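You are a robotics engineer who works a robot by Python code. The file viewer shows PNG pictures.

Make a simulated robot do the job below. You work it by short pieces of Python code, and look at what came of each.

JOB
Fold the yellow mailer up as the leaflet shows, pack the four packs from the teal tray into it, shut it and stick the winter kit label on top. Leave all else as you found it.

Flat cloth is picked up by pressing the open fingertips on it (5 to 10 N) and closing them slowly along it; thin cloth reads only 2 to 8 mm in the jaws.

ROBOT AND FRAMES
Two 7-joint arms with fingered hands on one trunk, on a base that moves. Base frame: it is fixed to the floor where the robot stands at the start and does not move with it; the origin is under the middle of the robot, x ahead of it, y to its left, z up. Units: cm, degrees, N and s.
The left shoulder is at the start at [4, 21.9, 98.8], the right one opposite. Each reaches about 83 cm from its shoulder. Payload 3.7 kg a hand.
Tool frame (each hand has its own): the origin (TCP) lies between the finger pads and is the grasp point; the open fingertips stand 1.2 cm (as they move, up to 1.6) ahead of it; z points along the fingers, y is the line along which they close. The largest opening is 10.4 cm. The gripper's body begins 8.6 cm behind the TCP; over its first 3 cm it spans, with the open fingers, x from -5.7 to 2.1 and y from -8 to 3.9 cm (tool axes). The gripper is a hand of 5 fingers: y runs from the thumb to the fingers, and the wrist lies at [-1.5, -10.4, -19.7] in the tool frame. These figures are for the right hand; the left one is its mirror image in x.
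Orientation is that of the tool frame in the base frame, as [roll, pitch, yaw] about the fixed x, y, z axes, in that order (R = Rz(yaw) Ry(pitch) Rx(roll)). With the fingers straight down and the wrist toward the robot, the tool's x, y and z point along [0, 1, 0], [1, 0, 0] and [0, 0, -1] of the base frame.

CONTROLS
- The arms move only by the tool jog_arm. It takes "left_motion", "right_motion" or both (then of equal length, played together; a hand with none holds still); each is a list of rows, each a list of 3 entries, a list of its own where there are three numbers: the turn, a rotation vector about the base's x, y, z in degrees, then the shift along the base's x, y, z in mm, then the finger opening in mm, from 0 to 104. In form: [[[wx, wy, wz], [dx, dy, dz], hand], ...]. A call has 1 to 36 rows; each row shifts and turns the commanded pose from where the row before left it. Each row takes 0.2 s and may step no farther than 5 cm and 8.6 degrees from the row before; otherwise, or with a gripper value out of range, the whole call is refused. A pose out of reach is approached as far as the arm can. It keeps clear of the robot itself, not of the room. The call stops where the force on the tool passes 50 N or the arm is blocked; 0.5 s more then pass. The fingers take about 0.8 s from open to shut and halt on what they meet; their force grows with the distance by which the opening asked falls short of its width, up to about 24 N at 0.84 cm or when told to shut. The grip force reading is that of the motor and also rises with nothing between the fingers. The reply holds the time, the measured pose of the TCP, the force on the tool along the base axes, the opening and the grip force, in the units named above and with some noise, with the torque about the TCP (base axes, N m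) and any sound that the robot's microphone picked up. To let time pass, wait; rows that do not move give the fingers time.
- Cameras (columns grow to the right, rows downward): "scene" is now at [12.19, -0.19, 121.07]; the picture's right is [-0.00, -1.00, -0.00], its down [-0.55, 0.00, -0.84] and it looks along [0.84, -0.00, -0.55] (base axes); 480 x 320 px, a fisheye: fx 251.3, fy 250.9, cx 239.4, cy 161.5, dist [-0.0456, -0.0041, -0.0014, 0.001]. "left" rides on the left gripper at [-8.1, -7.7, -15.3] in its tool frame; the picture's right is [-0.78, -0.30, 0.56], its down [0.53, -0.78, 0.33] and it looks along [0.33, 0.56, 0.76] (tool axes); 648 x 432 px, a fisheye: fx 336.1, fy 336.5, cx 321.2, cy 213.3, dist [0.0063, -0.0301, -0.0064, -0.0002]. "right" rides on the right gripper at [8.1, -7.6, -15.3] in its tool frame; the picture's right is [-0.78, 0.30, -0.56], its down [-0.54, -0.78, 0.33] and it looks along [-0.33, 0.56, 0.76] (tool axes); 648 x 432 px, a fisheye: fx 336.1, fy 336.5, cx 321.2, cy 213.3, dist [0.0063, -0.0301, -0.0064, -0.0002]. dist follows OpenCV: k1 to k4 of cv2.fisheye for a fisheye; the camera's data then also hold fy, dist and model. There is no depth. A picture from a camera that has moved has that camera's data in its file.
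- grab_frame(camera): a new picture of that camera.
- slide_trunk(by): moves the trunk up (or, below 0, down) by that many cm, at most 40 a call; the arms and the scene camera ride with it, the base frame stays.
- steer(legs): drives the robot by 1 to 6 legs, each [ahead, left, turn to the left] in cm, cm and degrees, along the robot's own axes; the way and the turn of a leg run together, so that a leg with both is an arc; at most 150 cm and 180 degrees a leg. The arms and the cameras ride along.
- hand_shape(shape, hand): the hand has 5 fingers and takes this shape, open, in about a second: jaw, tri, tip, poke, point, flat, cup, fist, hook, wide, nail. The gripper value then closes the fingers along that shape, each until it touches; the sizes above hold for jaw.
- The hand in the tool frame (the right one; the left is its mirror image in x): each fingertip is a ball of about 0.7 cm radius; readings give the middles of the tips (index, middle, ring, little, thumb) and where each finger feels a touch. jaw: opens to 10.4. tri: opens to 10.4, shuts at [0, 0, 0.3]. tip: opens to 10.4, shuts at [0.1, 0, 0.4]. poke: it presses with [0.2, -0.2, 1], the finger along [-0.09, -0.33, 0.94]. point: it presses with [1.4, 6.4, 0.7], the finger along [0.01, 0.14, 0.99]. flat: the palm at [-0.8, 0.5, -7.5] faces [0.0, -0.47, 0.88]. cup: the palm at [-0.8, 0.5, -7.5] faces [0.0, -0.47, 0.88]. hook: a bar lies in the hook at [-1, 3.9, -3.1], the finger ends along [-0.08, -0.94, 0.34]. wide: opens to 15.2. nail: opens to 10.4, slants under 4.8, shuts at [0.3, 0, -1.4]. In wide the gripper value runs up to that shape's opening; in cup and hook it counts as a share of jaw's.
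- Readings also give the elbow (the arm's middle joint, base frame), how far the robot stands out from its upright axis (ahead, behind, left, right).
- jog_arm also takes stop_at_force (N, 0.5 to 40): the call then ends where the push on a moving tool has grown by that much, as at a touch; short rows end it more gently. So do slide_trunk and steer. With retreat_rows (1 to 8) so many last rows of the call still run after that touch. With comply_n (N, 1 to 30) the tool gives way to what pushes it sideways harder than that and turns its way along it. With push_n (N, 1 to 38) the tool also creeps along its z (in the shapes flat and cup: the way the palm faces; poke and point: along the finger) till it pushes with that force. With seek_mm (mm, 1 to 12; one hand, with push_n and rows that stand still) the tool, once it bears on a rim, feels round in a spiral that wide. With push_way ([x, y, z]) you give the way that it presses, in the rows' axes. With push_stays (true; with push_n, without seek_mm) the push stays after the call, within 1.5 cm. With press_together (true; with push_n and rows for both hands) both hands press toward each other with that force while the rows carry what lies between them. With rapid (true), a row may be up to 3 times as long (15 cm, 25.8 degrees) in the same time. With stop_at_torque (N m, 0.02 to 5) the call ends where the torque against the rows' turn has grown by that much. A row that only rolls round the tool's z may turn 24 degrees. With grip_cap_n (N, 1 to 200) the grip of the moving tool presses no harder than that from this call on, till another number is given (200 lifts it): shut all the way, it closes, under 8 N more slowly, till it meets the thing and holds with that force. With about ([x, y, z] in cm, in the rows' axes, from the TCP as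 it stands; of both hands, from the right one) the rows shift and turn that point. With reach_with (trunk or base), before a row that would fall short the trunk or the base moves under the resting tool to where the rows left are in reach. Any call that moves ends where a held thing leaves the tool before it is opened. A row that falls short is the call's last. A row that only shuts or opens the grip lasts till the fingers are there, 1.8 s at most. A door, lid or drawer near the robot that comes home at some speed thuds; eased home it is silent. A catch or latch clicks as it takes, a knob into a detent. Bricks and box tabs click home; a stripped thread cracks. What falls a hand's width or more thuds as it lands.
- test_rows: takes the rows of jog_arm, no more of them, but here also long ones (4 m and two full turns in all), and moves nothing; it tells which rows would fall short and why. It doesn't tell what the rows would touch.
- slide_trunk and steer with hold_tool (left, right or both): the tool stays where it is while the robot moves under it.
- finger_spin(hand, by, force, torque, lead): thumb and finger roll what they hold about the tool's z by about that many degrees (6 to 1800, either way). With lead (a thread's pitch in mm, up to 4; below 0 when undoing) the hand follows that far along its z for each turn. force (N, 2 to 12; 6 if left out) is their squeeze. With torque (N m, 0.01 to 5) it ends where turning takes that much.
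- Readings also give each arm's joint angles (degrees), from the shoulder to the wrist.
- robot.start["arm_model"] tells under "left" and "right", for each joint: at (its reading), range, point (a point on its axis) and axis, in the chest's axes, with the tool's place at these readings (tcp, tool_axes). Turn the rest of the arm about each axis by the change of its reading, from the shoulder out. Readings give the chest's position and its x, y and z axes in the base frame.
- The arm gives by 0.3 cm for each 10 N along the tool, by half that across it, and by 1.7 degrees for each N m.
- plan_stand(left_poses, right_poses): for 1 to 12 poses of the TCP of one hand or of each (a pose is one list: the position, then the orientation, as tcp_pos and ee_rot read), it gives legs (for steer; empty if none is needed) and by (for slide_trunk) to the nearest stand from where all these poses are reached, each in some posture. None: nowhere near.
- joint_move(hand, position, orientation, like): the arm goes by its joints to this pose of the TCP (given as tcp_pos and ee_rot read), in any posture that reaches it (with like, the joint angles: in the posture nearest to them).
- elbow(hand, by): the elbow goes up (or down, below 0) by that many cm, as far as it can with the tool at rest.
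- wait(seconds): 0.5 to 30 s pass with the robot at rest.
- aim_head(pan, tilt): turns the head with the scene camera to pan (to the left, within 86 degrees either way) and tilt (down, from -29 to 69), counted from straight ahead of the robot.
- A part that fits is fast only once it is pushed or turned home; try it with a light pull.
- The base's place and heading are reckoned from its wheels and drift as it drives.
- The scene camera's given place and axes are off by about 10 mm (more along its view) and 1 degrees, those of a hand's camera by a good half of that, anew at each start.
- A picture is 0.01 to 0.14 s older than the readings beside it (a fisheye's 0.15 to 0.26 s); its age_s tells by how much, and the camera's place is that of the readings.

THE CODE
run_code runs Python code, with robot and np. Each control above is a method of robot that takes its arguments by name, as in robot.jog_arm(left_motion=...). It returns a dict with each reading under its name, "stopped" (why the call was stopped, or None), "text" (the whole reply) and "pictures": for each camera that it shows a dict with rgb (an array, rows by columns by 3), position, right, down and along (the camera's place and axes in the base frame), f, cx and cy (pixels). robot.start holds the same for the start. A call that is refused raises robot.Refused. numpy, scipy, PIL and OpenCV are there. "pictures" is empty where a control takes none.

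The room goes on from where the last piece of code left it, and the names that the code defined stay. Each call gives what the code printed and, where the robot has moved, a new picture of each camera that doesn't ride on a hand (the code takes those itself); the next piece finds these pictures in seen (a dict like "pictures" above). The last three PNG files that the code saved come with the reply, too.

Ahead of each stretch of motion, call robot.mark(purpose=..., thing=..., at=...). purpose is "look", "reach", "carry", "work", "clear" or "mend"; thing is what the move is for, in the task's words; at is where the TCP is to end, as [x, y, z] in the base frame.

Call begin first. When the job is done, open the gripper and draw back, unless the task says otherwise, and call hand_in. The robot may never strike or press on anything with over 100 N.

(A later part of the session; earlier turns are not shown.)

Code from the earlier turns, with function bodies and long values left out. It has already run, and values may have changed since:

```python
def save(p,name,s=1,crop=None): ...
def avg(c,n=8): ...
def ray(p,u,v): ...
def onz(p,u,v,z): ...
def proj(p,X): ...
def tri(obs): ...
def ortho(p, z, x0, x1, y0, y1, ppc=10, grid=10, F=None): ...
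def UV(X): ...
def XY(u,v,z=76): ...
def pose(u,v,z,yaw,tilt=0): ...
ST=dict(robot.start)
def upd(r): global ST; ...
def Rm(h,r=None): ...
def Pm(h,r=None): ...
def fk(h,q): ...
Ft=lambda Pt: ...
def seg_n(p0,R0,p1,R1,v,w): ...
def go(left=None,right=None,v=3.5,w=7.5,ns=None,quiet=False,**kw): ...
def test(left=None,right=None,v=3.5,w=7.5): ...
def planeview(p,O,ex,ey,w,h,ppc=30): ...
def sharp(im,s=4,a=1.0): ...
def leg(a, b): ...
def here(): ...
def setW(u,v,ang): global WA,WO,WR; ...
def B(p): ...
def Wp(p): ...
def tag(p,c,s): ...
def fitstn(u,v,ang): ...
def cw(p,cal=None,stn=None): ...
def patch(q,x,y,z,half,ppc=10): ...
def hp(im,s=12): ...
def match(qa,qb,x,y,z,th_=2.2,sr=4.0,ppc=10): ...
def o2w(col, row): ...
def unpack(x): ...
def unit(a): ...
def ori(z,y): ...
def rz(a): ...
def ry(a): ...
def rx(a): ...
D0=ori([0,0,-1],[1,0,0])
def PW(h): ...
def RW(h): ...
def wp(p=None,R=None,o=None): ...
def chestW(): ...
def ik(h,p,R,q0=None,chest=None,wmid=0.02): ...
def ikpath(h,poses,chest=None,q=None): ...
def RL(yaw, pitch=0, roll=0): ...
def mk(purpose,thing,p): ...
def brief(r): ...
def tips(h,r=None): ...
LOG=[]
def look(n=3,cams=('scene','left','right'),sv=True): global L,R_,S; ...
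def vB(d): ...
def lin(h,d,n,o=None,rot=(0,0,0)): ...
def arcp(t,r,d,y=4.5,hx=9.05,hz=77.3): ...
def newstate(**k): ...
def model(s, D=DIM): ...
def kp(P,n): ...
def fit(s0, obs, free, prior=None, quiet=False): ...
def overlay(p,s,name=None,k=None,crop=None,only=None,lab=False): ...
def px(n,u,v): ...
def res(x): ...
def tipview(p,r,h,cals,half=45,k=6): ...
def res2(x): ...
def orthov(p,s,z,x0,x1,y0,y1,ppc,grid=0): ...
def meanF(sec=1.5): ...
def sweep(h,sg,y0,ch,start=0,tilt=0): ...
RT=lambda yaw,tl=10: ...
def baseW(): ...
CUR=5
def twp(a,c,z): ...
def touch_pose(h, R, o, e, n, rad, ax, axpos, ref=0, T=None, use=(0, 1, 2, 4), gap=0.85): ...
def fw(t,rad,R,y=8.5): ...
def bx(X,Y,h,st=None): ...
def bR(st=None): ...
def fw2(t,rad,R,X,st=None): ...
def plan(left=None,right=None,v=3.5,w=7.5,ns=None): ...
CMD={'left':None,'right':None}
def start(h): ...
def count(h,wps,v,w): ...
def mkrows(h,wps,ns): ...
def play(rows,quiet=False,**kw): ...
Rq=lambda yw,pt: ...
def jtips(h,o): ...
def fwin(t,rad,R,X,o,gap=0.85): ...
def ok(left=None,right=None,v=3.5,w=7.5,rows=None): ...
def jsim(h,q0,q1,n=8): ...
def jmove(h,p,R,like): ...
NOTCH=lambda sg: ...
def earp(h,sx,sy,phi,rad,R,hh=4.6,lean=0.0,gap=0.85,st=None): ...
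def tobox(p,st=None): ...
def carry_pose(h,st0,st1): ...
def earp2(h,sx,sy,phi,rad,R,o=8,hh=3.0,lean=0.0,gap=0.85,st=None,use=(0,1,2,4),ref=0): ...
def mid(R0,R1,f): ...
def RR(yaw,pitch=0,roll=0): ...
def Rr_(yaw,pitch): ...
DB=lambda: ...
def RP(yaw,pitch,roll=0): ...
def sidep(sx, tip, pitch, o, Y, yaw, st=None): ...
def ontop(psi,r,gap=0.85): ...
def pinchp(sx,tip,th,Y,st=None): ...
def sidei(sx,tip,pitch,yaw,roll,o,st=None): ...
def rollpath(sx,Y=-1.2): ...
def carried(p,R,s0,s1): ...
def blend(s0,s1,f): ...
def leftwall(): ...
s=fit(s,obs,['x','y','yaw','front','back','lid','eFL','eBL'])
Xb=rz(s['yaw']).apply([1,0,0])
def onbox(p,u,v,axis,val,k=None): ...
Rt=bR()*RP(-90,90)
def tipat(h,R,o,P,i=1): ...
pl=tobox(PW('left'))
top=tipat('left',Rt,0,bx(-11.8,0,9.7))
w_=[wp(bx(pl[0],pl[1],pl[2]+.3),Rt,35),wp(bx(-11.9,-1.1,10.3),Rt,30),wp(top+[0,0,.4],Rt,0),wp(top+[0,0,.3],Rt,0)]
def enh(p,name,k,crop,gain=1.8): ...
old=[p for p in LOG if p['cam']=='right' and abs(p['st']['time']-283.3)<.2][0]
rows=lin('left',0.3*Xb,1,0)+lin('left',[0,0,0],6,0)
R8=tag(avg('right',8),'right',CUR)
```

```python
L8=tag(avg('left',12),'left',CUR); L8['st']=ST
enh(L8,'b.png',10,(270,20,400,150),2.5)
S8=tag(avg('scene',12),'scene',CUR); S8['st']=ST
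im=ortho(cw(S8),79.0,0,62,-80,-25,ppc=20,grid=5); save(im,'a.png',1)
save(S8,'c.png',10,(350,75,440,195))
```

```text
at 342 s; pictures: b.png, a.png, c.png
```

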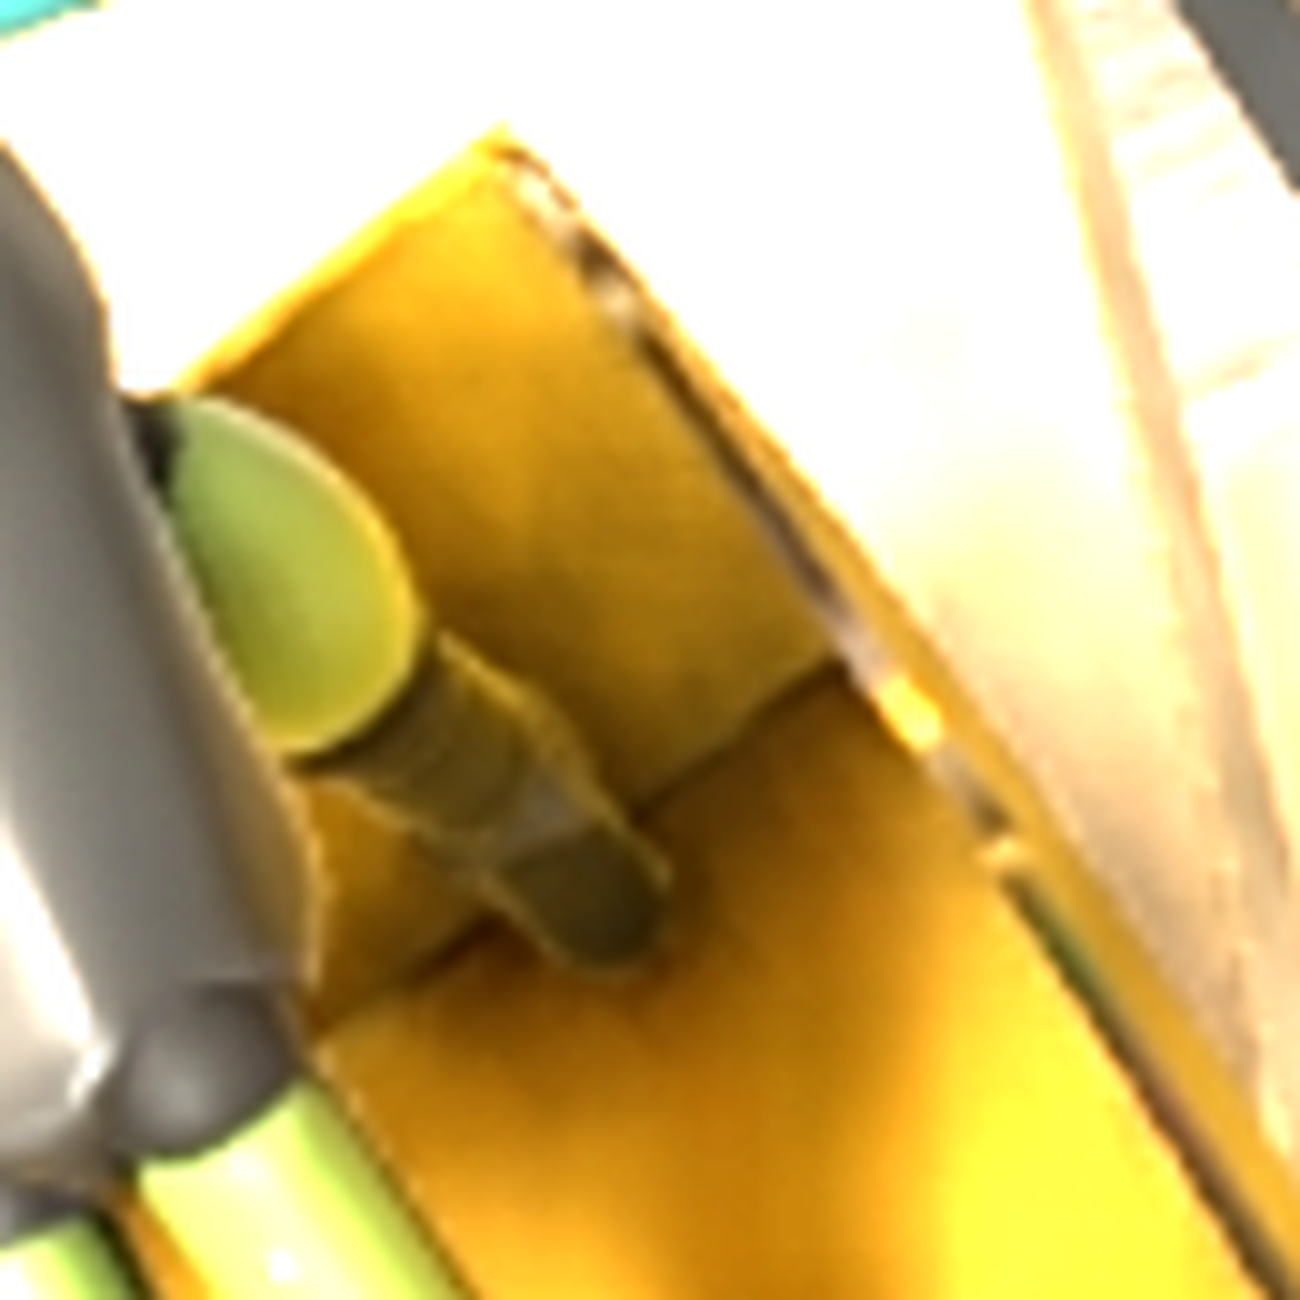

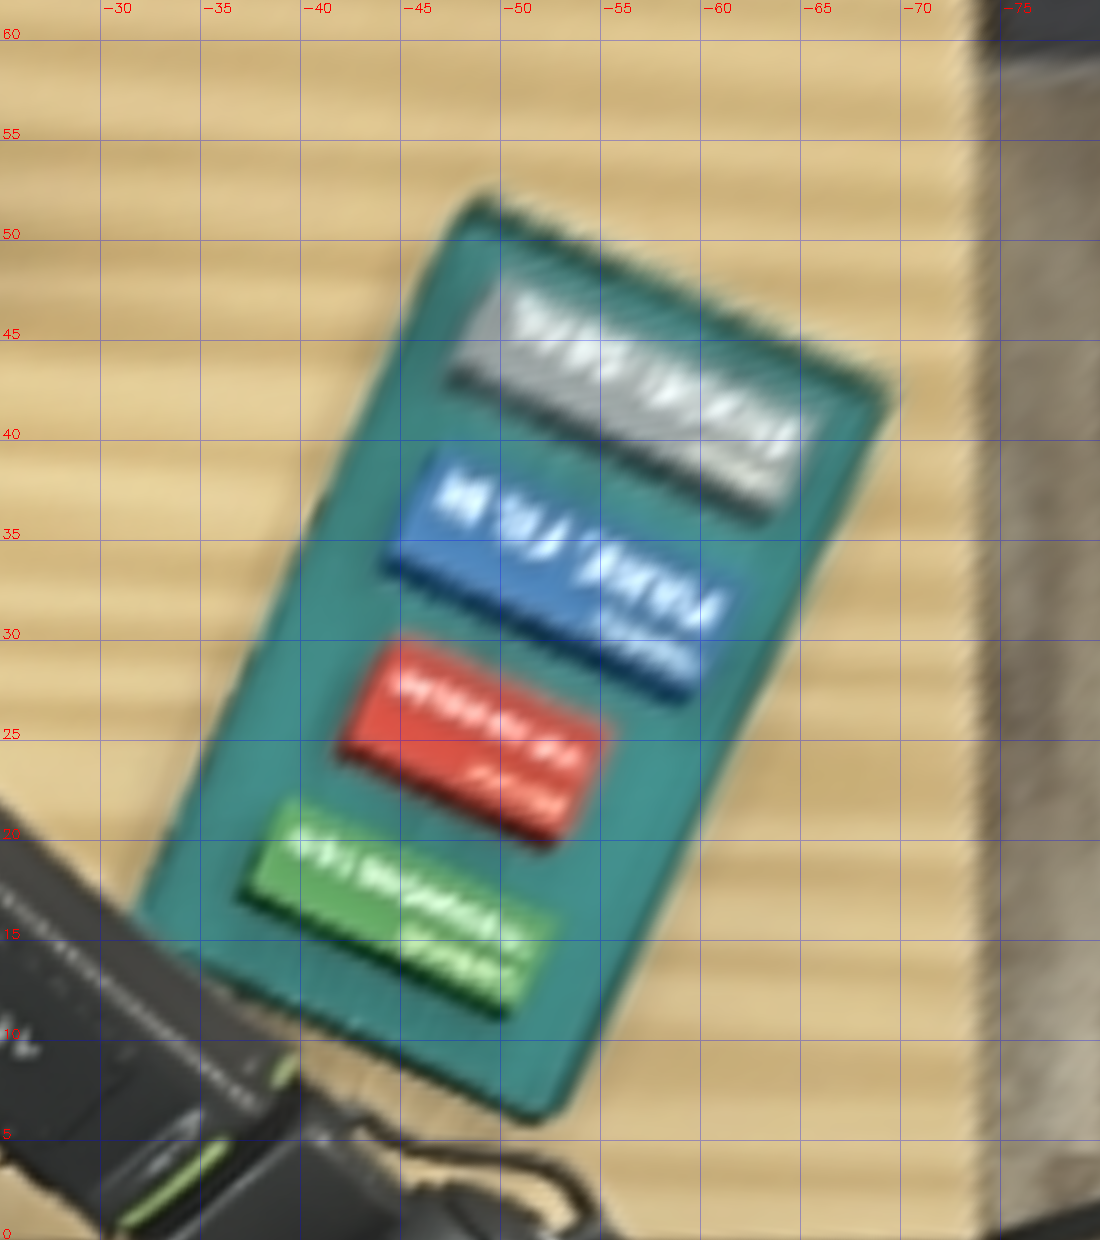

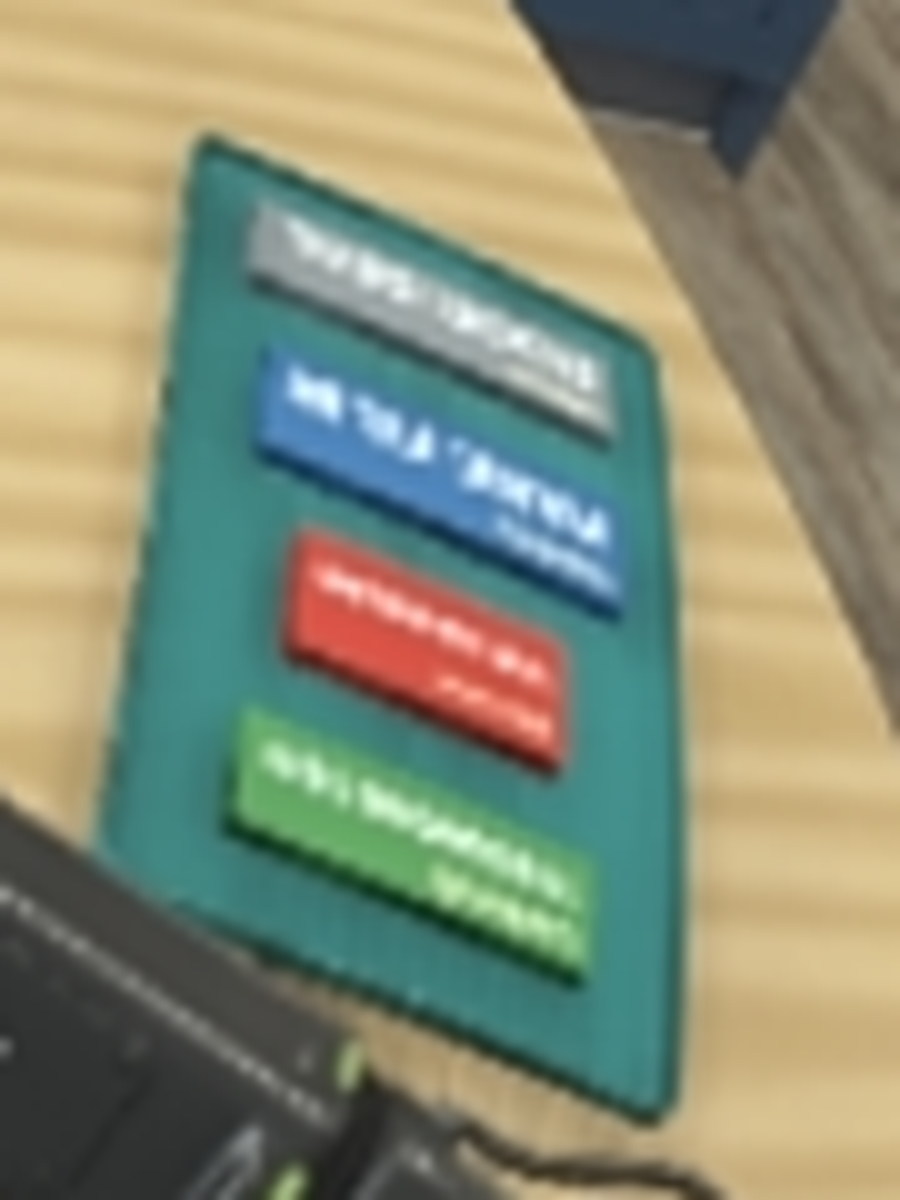

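```python
def px(p,u,v): 
    k=3 if p['cam']=='scene' else 2; return (cw(p),(u+.5)/k-.5,(v+.5)/k-.5)
def at(t,cam): return [p for p in LOG if p['cam']==cam and abs(p['st']['time']-t)<.15][-1]
print(tri([px(at(296.6,'scene'),1152,703),px(at(296.6,'left'),923,241),px(at(318.1,'left'),790,57)]))
c,C=chestW(); print(c,baseW())
t,M,pts=fk('right',ST['right_joint angles']); print(np.linalg.norm(pts[3]-pts[1]),np.linalg.norm(pts[5]-pts[3]),(C@pts[1]+c).round(1))
Rg=rz(-24)*D0
for base,zc in (((-28,-15),120.7),((-28,-15),110),((-28,-22),112),((-27,-15),105),((-26,-15),110),((-28,-28),115)):
    ch=(np.array([base[0],base[1],zc]),np.eye(3)); out=[]
    for p,R in (([42,-56,78.6],Rg),([42,-56,84],Rg),([16.5,-45,78.6],Rg),([16.5,-45,88],Rg),([13,-13,89],D0),([13,-13,78.6],D0)):
        q,e,_=ik('right',p,R,[30,30,-50,90,0,-60,90],ch); out.append('%.1f/q4=%d'%(e,q[3]))
    print(base,zc,out)
```

```text
(array([  5.12, -72.85,  19.25]), [array([-0.2,  1.6]), array([-0.9, -0.4]), array([-1.7,  0.5])])
[-33.50183282   5.02589981 120.79      ] (np.float64(-33.176018244419005), np.float64(4.811319146131774), 0.6000000000000227)
31.7760843312467 29.341989833245513 [-29.4 -16.7 120.9]
(-28, -15) 120.7 ['1.2/q4=7', '0.0/q4=21', '0.0/q4=110', '0.0/q4=121', '0.0/q4=113', '0.0/q4=102']
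(-28, -15) 110 ['0.0/q4=34', '0.0/q4=40', '0.0/q4=122', '0.0/q4=126', '0.0/q4=118', '0.0/q4=113']
(-28, -22) 112 ['0.0/q4=42', '0.0/q4=48', '0.0/q4=121', '0.0/q4=127', '0.0/q4=106', '0.0/q4=101']
(-27, -15) 105 ['0.0/q4=46', '0.0/q4=48', '0.0/q4=127', '0.0/q4=128', '0.0/q4=119', '0.0/q4=118']
(-26, -15) 110 ['0.0/q4=47', '0.0/q4=51', '0.0/q4=126', '0.0/q4=131', '0.0/q4=121', '0.0/q4=117']
(-28, -28) 115 ['0.0/q4=41', '0.0/q4=49', '0.0/q4=116', '0.0/q4=124', '0.0/q4=93', '0.0/q4=86']
at 342 s; pictures: none, as the robot has not moved
```

```python
CMD['right']=None
Rt=bR()*RP(90,90); Rr0=RW('right')
top=tipat('right',Rt,0,bx(11.4,0,9.5))
off=np.array([0,0,.66])
w_=[wp(bx(4.0,-1.5,5)+off,Rr0,70),wp(bx(6.5,-1.2,10)+off,mid(Rr0,Rt,.6),20),wp(top+off+[0,0,.2],Rt,0),wp(top+off,Rt,0)]
if ok(right=w_):
    mk('work','top of the right side wall',top-[0,0,.8])
    go(right=w_,ns=[2,3,3,1],quiet=True); CMD['right']=None
    print(tobox(tips('right')).round(2))
    L8=tag(avg('left',4),'left',CUR); L8['st']=ST; enh(L8,'a.png',8,(260,20,400,160),2.2); save(L8,'c.png',2)
    T=tobox(tips('right')); dx=11.6-T[:2,0].mean()
    print(dx)
    if abs(dx)<.6:
        r=play({'right':lin('right',dx*Xb+[0,0,-.3],1,0)+lin('right',[0,0,0],8,0)},push_n=18,push_way=[0,0,-1])
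        print(tobox(tips('right')).round(2))
        L8=tag(avg('left',8),'left',CUR); L8['st']=ST; enh(L8,'b.png',8,(260,20,400,160),2.2)
```

```text
[[11.92 -1.88  9.02]
 [11.87 -0.17  9.  ]
 [11.85  1.59  9.37]
 [11.74  3.04 10.6 ]
 [13.25 -1.33  9.15]]
-0.2952459970406647
t=348.2 stopped=None
 l p=[ 3.01 18.12 86.2 ] z=[ 0.   -0.01 -1.  ] y=[ 0.32 -0.95  0.01] F=[-0.7  0.6 16.4] w=0.0 g=24.1 q=[  28   50  -46  120 -111   64  158] el=[-18.  51. 103.]
 r p=[10.38 -4.45 86.13] z=[ 0.   -0.02 -1.  ] y=[-0.31  0.95 -0.02] F=[-1.5  2.  18.7] w=0.0 g=23.9 q=[ 48  32 -54  88 -92  82 115] el=[ -7. -32. 103.]
 ! left_mean force: [1.96, 0.33, 17.02]
 ! right_mean force: [0.42, -0.92, 16.96]
 ! right_touch: [[0.4, 0.14, 0.72], -, -, -, -]
 ! heard: click, click
[[11.54 -1.79  8.68]
 [11.57  0.04  8.69]
 [11.22  1.77  8.94]
 [11.11  3.21 10.18]
 [11.8  -0.87  8.81]]
at 348 s; pictures: scene, a.png, c.png, b.png
```

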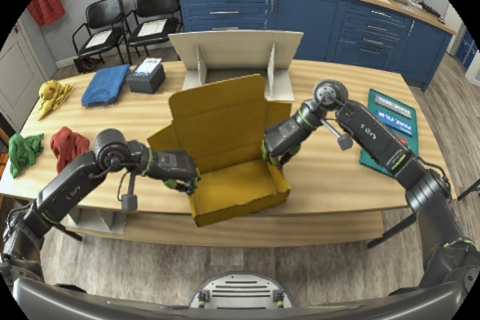

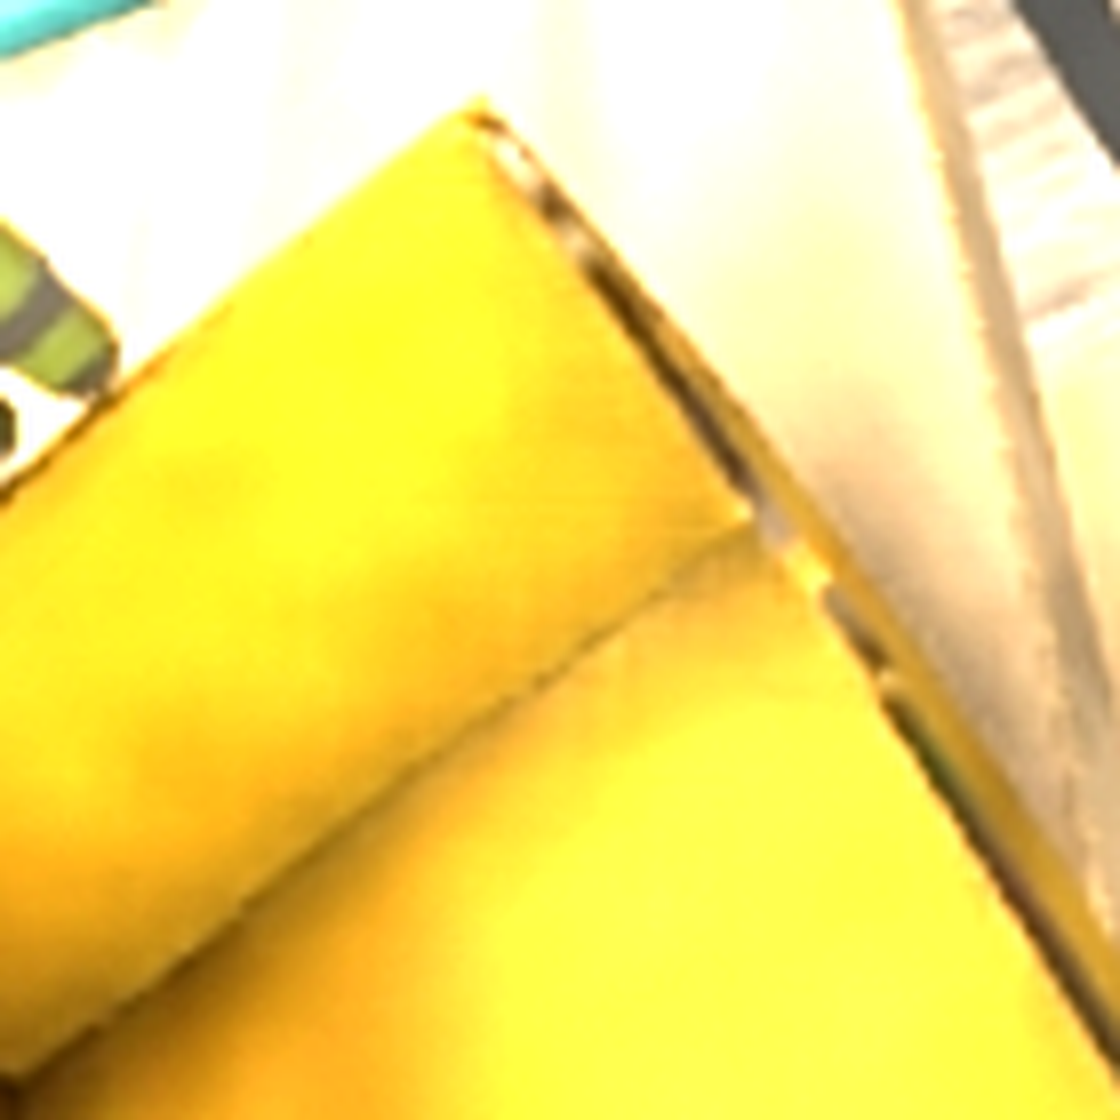

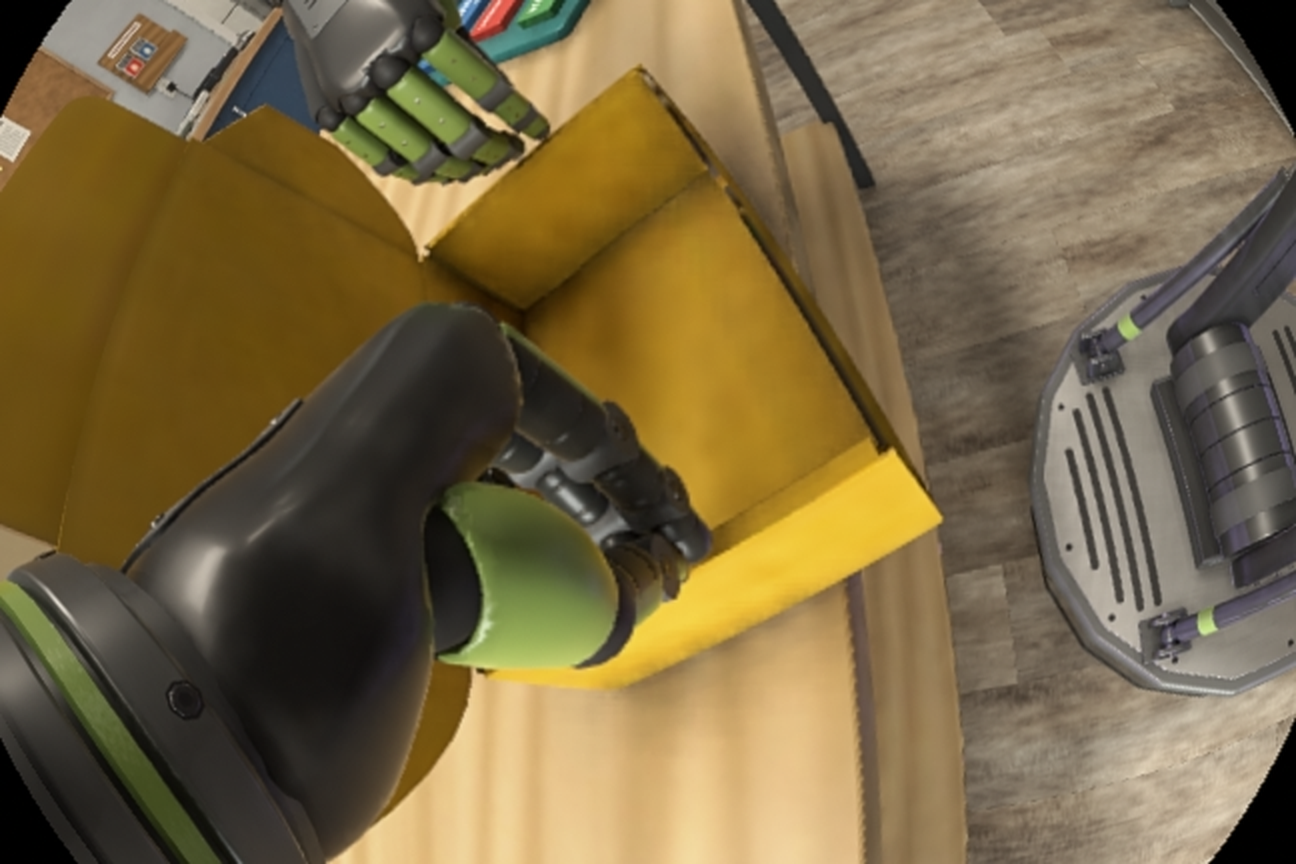

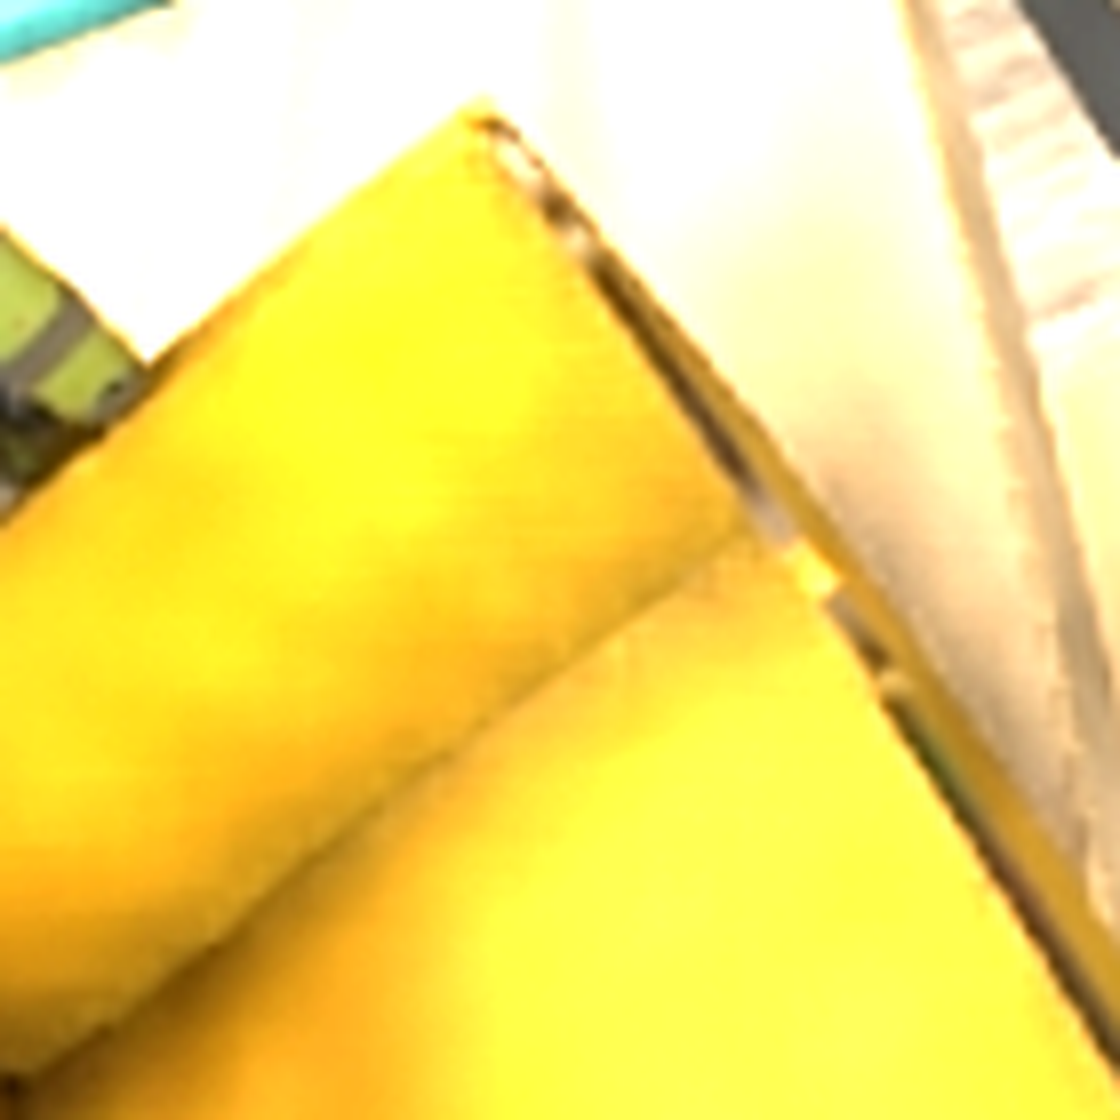

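```python
seenT=set()
for p in LOG:
    t=p.get('st') and p['st'].get('time')
    if t and t>280 and t not in seenT:
        seenT.add(t); print(t,[l for l in p['st']['text'].split('\n') if 'heard' in l])
_upd=upd
HEARD=[]
def upd(r):
    global ST
    if 'heard' in r.get('text',''): 
        l=[x for x in r['text'].split('\n') if 'heard' in x]; HEARD.append((r.get('time'),l)); print('** ',r.get('time'),l)
    if 'left_tcp_pos' in r: ST=r
    return r
```

```text
283.3 []
296.6 []
302.8 []
309.7 []
313.9 []
318.1 []
326.3 ['heard: click, click']
at 348 s; pictures: none, as the robot has not moved
```

```python
s.update(soL=90,stL=90,siL=90,eFL=90,eBL=90,front=90,back=87,lid=1)
CMD['right']=None; CMD['left']=None
pr=tobox(PW('right')); Rt=bR()*RP(90,90); Rl0=RW('left'); Rrest=RL(-60,15)
off=np.array([0,0,.55])
g=bx(11.8,-1.2,5.0)
rw=[wp(bx(pr[0],pr[1],pr[2]+.6)+off,Rt,20),wp(bx(11.8,-1.2,8.8)+off,Rt,34),wp(g+off,Rt,30),wp(g+off,Rt,0)]
lw=[wp(PW('left')+[0,0,2.5],Rl0,10),wp([2,26,92],mid(Rl0,Rrest,.3),30),wp([2,35,98],mid(Rl0,Rrest,.7),40),wp([2,40,101],Rrest,40)]
if ok(lw,rw):
    mk('reach','right side wall of the mailer',g)
    r=go(lw,rw)
st=dict(s); st.update(x=13,y=-14,yaw=-90)
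CMD['right']=None
pr,Rr=PW('right'),RW('right')
drag=[carried(pr+[0,0,.1],Rr,s,blend(s,st,f)) for f in (1/3,2/3,1)]
w_=[wp(p,R,0) for p,R in drag]
if .4<ST['right_gripper_width']<1.3 and ok(right=w_):
    mk('carry','mailer, nearer to the tray',drag[-1][0])
    r=go(right=w_,v=2.2)
look()
```

```text
t=352.3 stopped=None
 l p=[  2.    40.2  100.06] z=[ 0.47 -0.84 -0.26] y=[ 0.87  0.49 -0.  ] F=[-0.1  0.8 -1. ] w=3.97 g=0.0 q=[-64  54  41 123 -24  16 163] el=[-45.  53. 112.]
 r p=[10.41 -4.91 81.55] z=[-0.01 -0.01 -1.  ] y=[-0.31  0.95 -0.01] F=[-0.6  0.6  0.2] w=0.39 g=24.2 q=[ 45  31 -55  83 -93  79 109] el=[ -8. -32. 102.]
 ! right_touch: [[0.58, 0.45, 0.38], [-1.09, 0.3, 0.47], [-2.68, 0.28, 0.13], [-4.36, 0.21, -1.18], [0.03, -0.64, 0.3]]
at 352 s; pictures: scene, a.png, b.png, c.png
```

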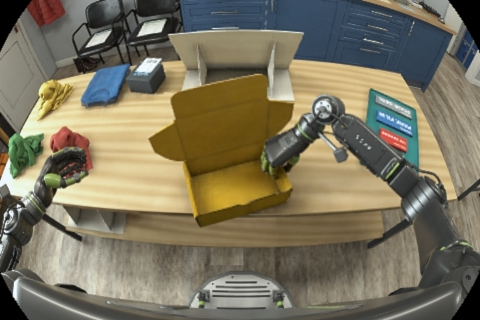

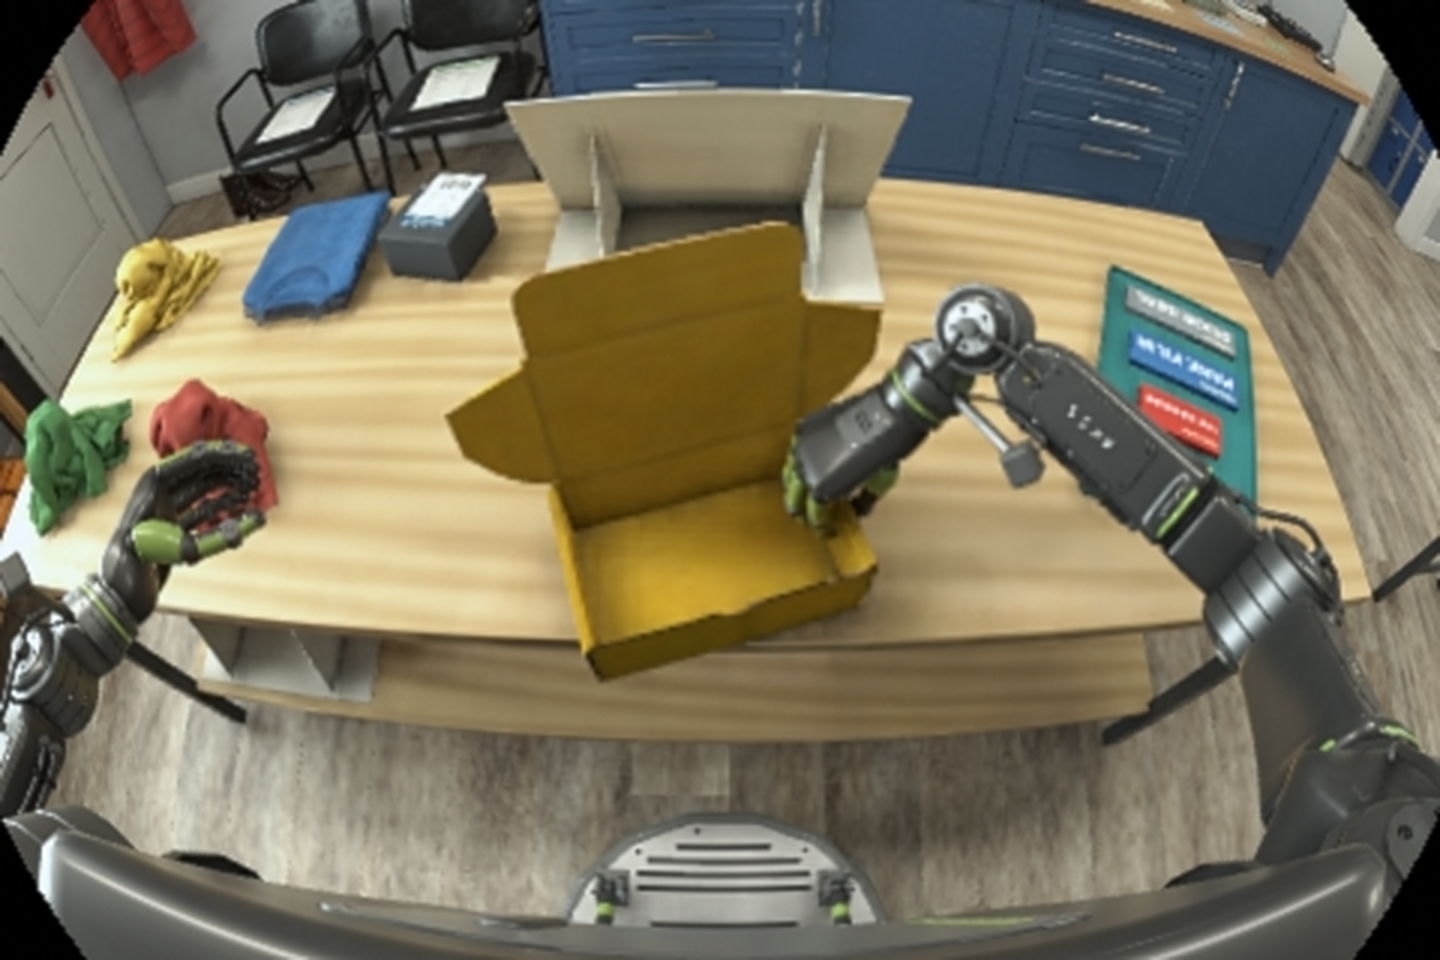

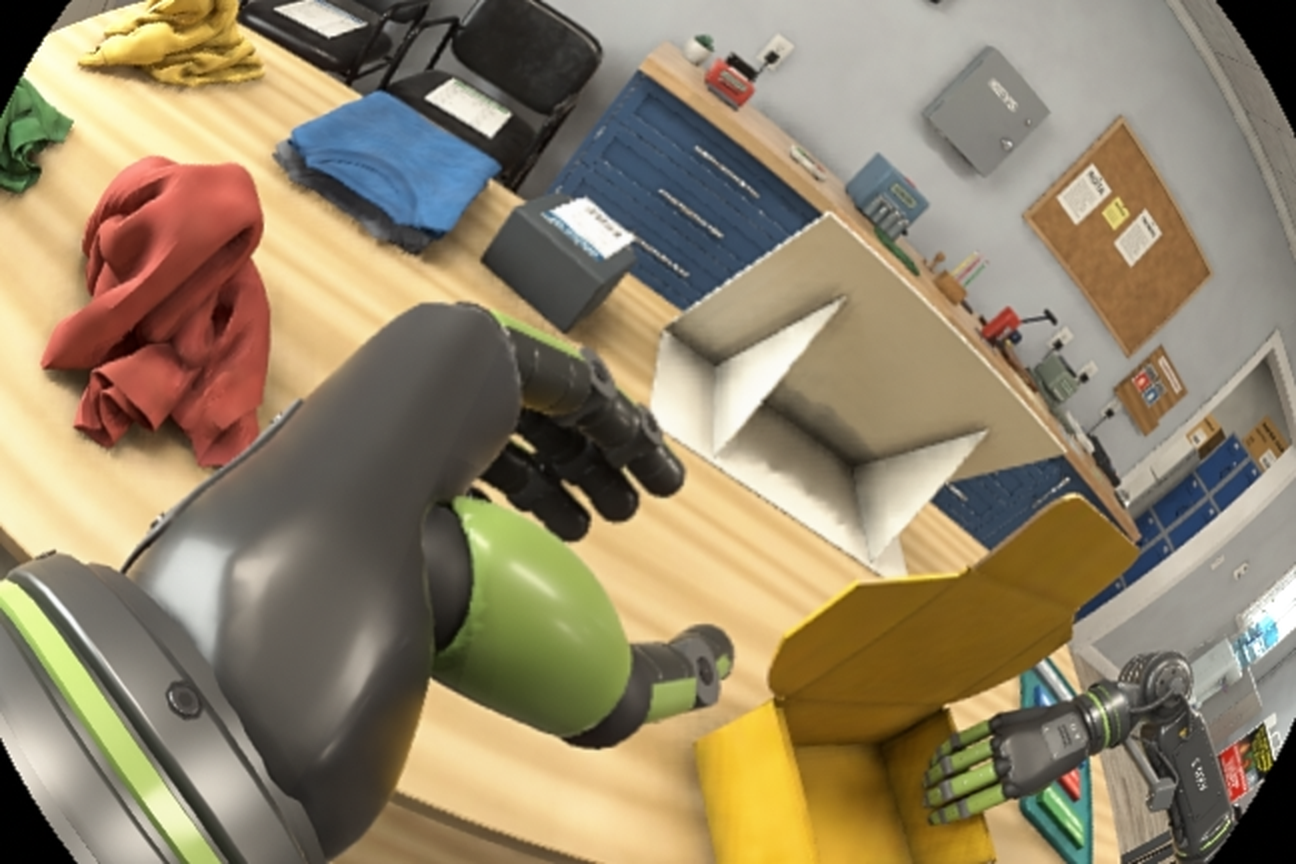

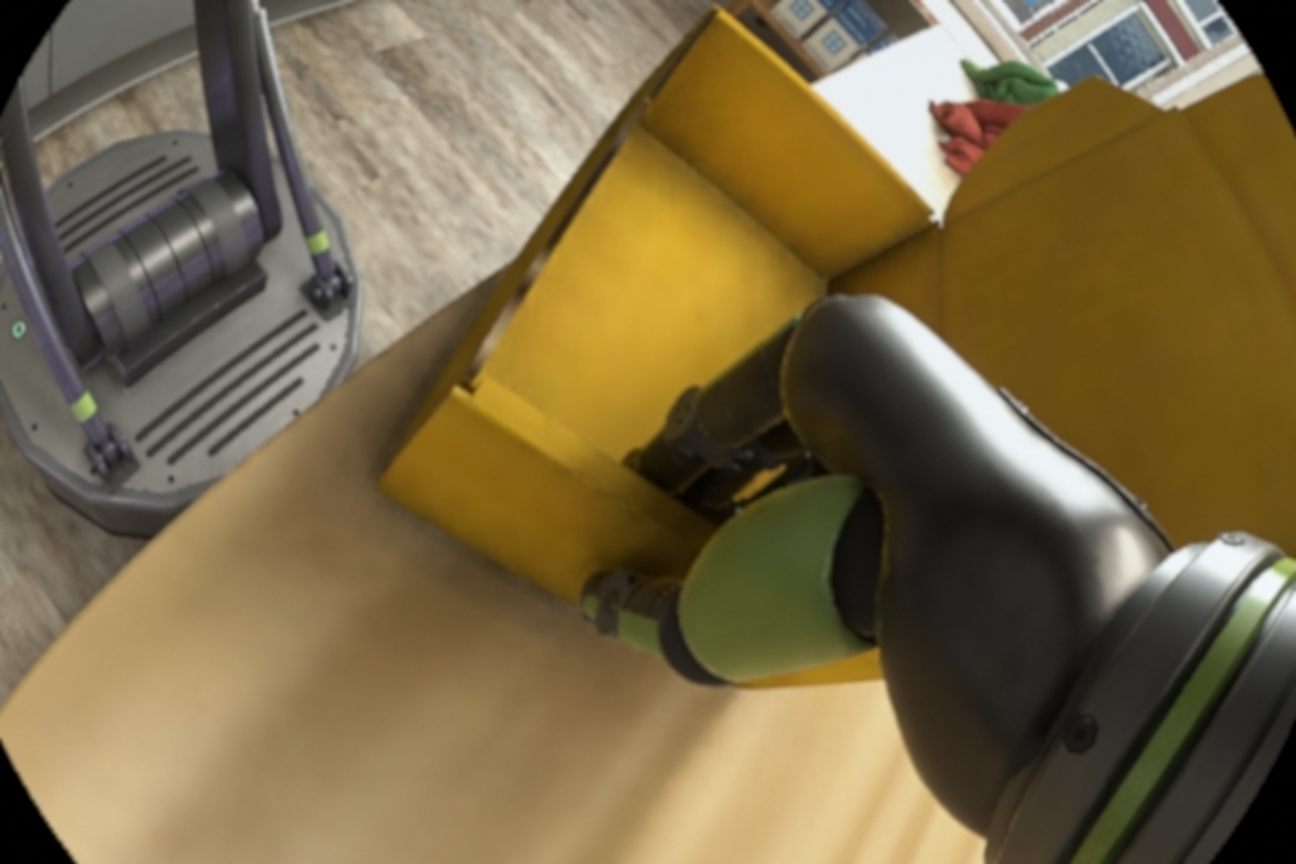

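```python
s['y']-=0.45; s['x']+=.1
CMD['right']=None
pr,Rr=PW('right'),RW('right')
drag=[carried(pr+[0,0,.15],Rr,s,blend(s,st,f)) for f in (1/3,2/3,1)]
w_=[wp(p,R,0) for p,R in drag]
if ok(right=w_):
    mk('carry','mailer, nearer to the tray',drag[-1][0])
    r=go(right=w_,v=2.2)
look(cams=('scene','right'))
```

```text
t=355.3 stopped=None
 l p=[  2.01  39.92 100.26] z=[ 0.47 -0.84 -0.26] y=[ 0.87  0.49 -0.  ] F=[-0.8 -0.2  0.7] w=3.97 g=0.1 q=[-64  54  41 123 -24  16 163] el=[-45.  53. 112.]
 r p=[ 11.75 -25.66  82.03] z=[-0.01 -0.01 -1.  ] y=[-0.    1.   -0.01] F=[-1.3  0.5 -0.9] w=0.26 g=24.2 q=[ 39  53 -45  77 -81  77  98] el=[-15. -41. 106.]
 ! right_touch: [[0.42, 0.54, 0.41], [-1.02, 0.31, 0.34], [-2.56, -0.03, 0.02], -, [0.01, -0.51, 0.4]]
at 355 s; pictures: scene, a.png, b.png
```

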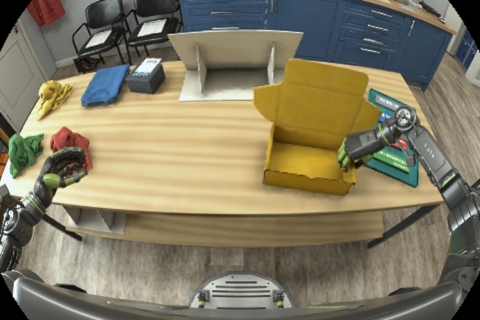

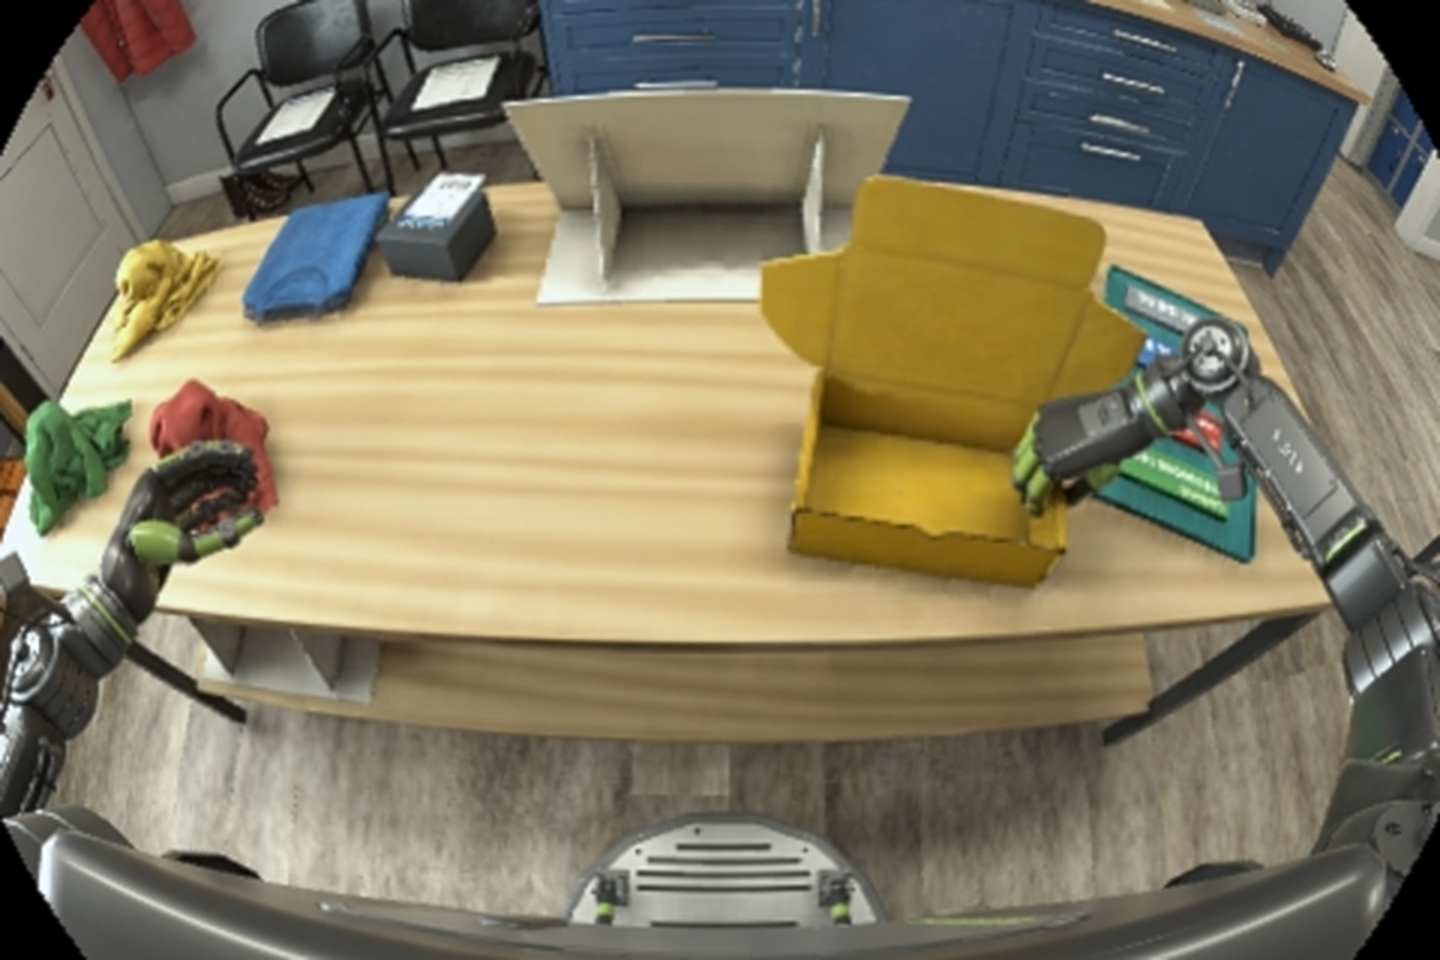

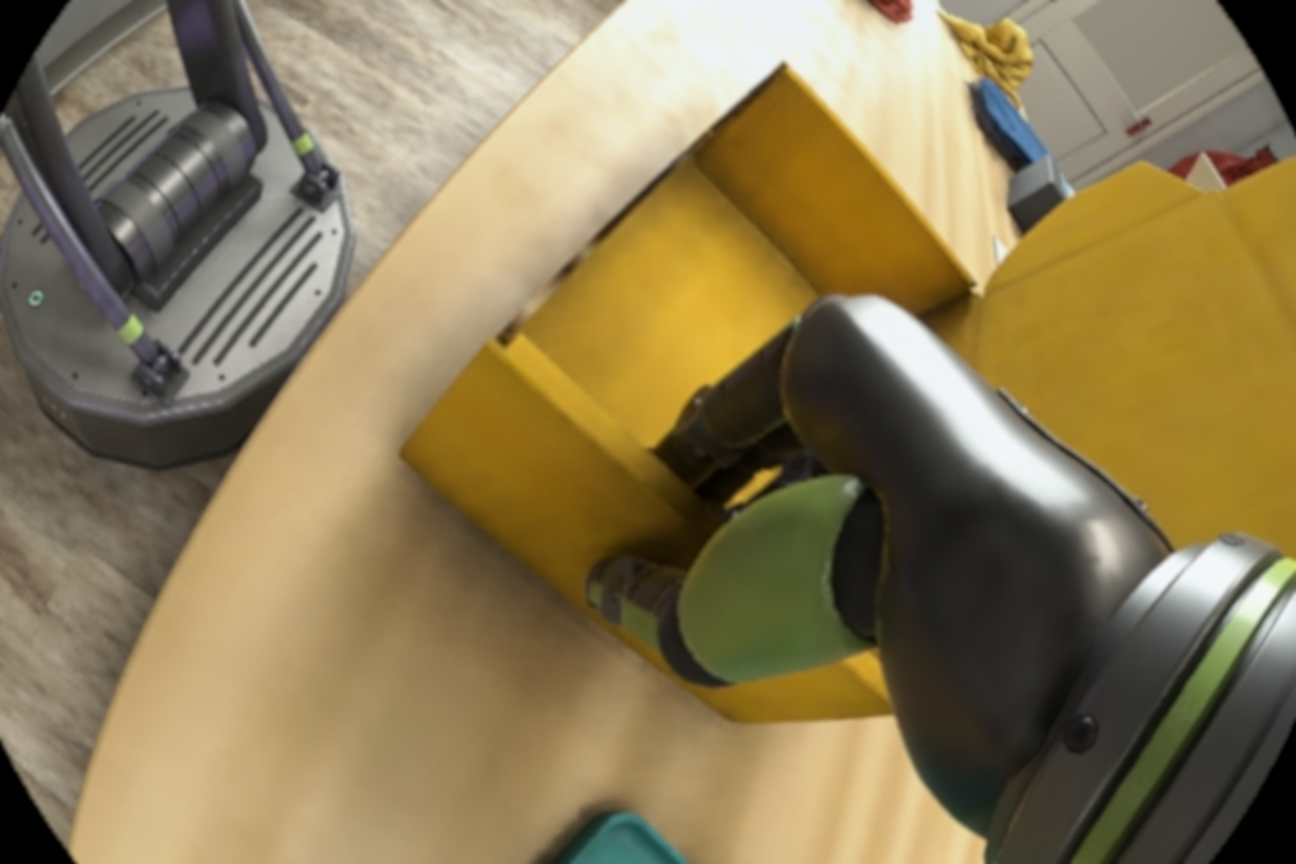

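```python
s.update(x=15,y=-14,yaw=-100)
obs=[(S,('soL',0),788,549),(S,('soL',1),792,510),(S,('soR',0),1040,584),(S,('soR',1),1069,548),(S,('dL',5),761,263),(S,('back',1),821,371),
(R_,('soR',0),399,454),(R_,('soR',1),488,341),(R_,('soR',3),733,722),(R_,('soL',1),785,63),(R_,('back',1),972,290),(R_,('dL',5),1141,160)]
s=fit(s,obs,['x','y','yaw','back','lid'])
CMD['right']=None
pr,Rr=PW('right'),RW('right')
dyaw=-90-s['yaw']
pn=pr+[0.3,0,-.2]; Rn=rz(dyaw*.95)*Rr
w_=[wp(pn,Rn,0),wp(pn,Rn,0),wp(pn,Rn,36),wp(pn+[0,0,6],Rn,40),wp([8,-28,99],Rn,60)]
if ok(right=w_):
    r=go(right=w_[:2],ns=[4,1],quiet=True)
    mk('clear','right side wall of the mailer',[8,-28,99])
    r=go(right=w_[2:],ns=[2,2,3])
look(cams=('scene','right'))
```

```text
{'x': 15.3, 'y': -14.3, 'yaw': -100.7, 'back': 90.0, 'lid': -5.3}
res [1.  2.3 2.1 1.6 1.5 0.2 0.5 1.6 1.7 0.9 2.6 1.5]
t=359.7 stopped=None
 l p=[  1.96  39.91 100.28] z=[ 0.47 -0.84 -0.26] y=[ 0.87  0.49 -0.  ] F=[0.4 0.6 0.7] w=3.97 g=0.0 q=[-64  54  41 123 -24  16 163] el=[-45.  53. 112.]
 r p=[  7.83 -28.07  98.86] z=[-0.01 -0.01 -1.  ] y=[-0.18  0.98 -0.01] F=[-0.2  0.7  0.2] w=5.89 g=0.0 q=[ 50  64 -40  91 -70  96 104] el=[-17. -45. 112.]
at 360 s; pictures: scene, a.png, b.png
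```

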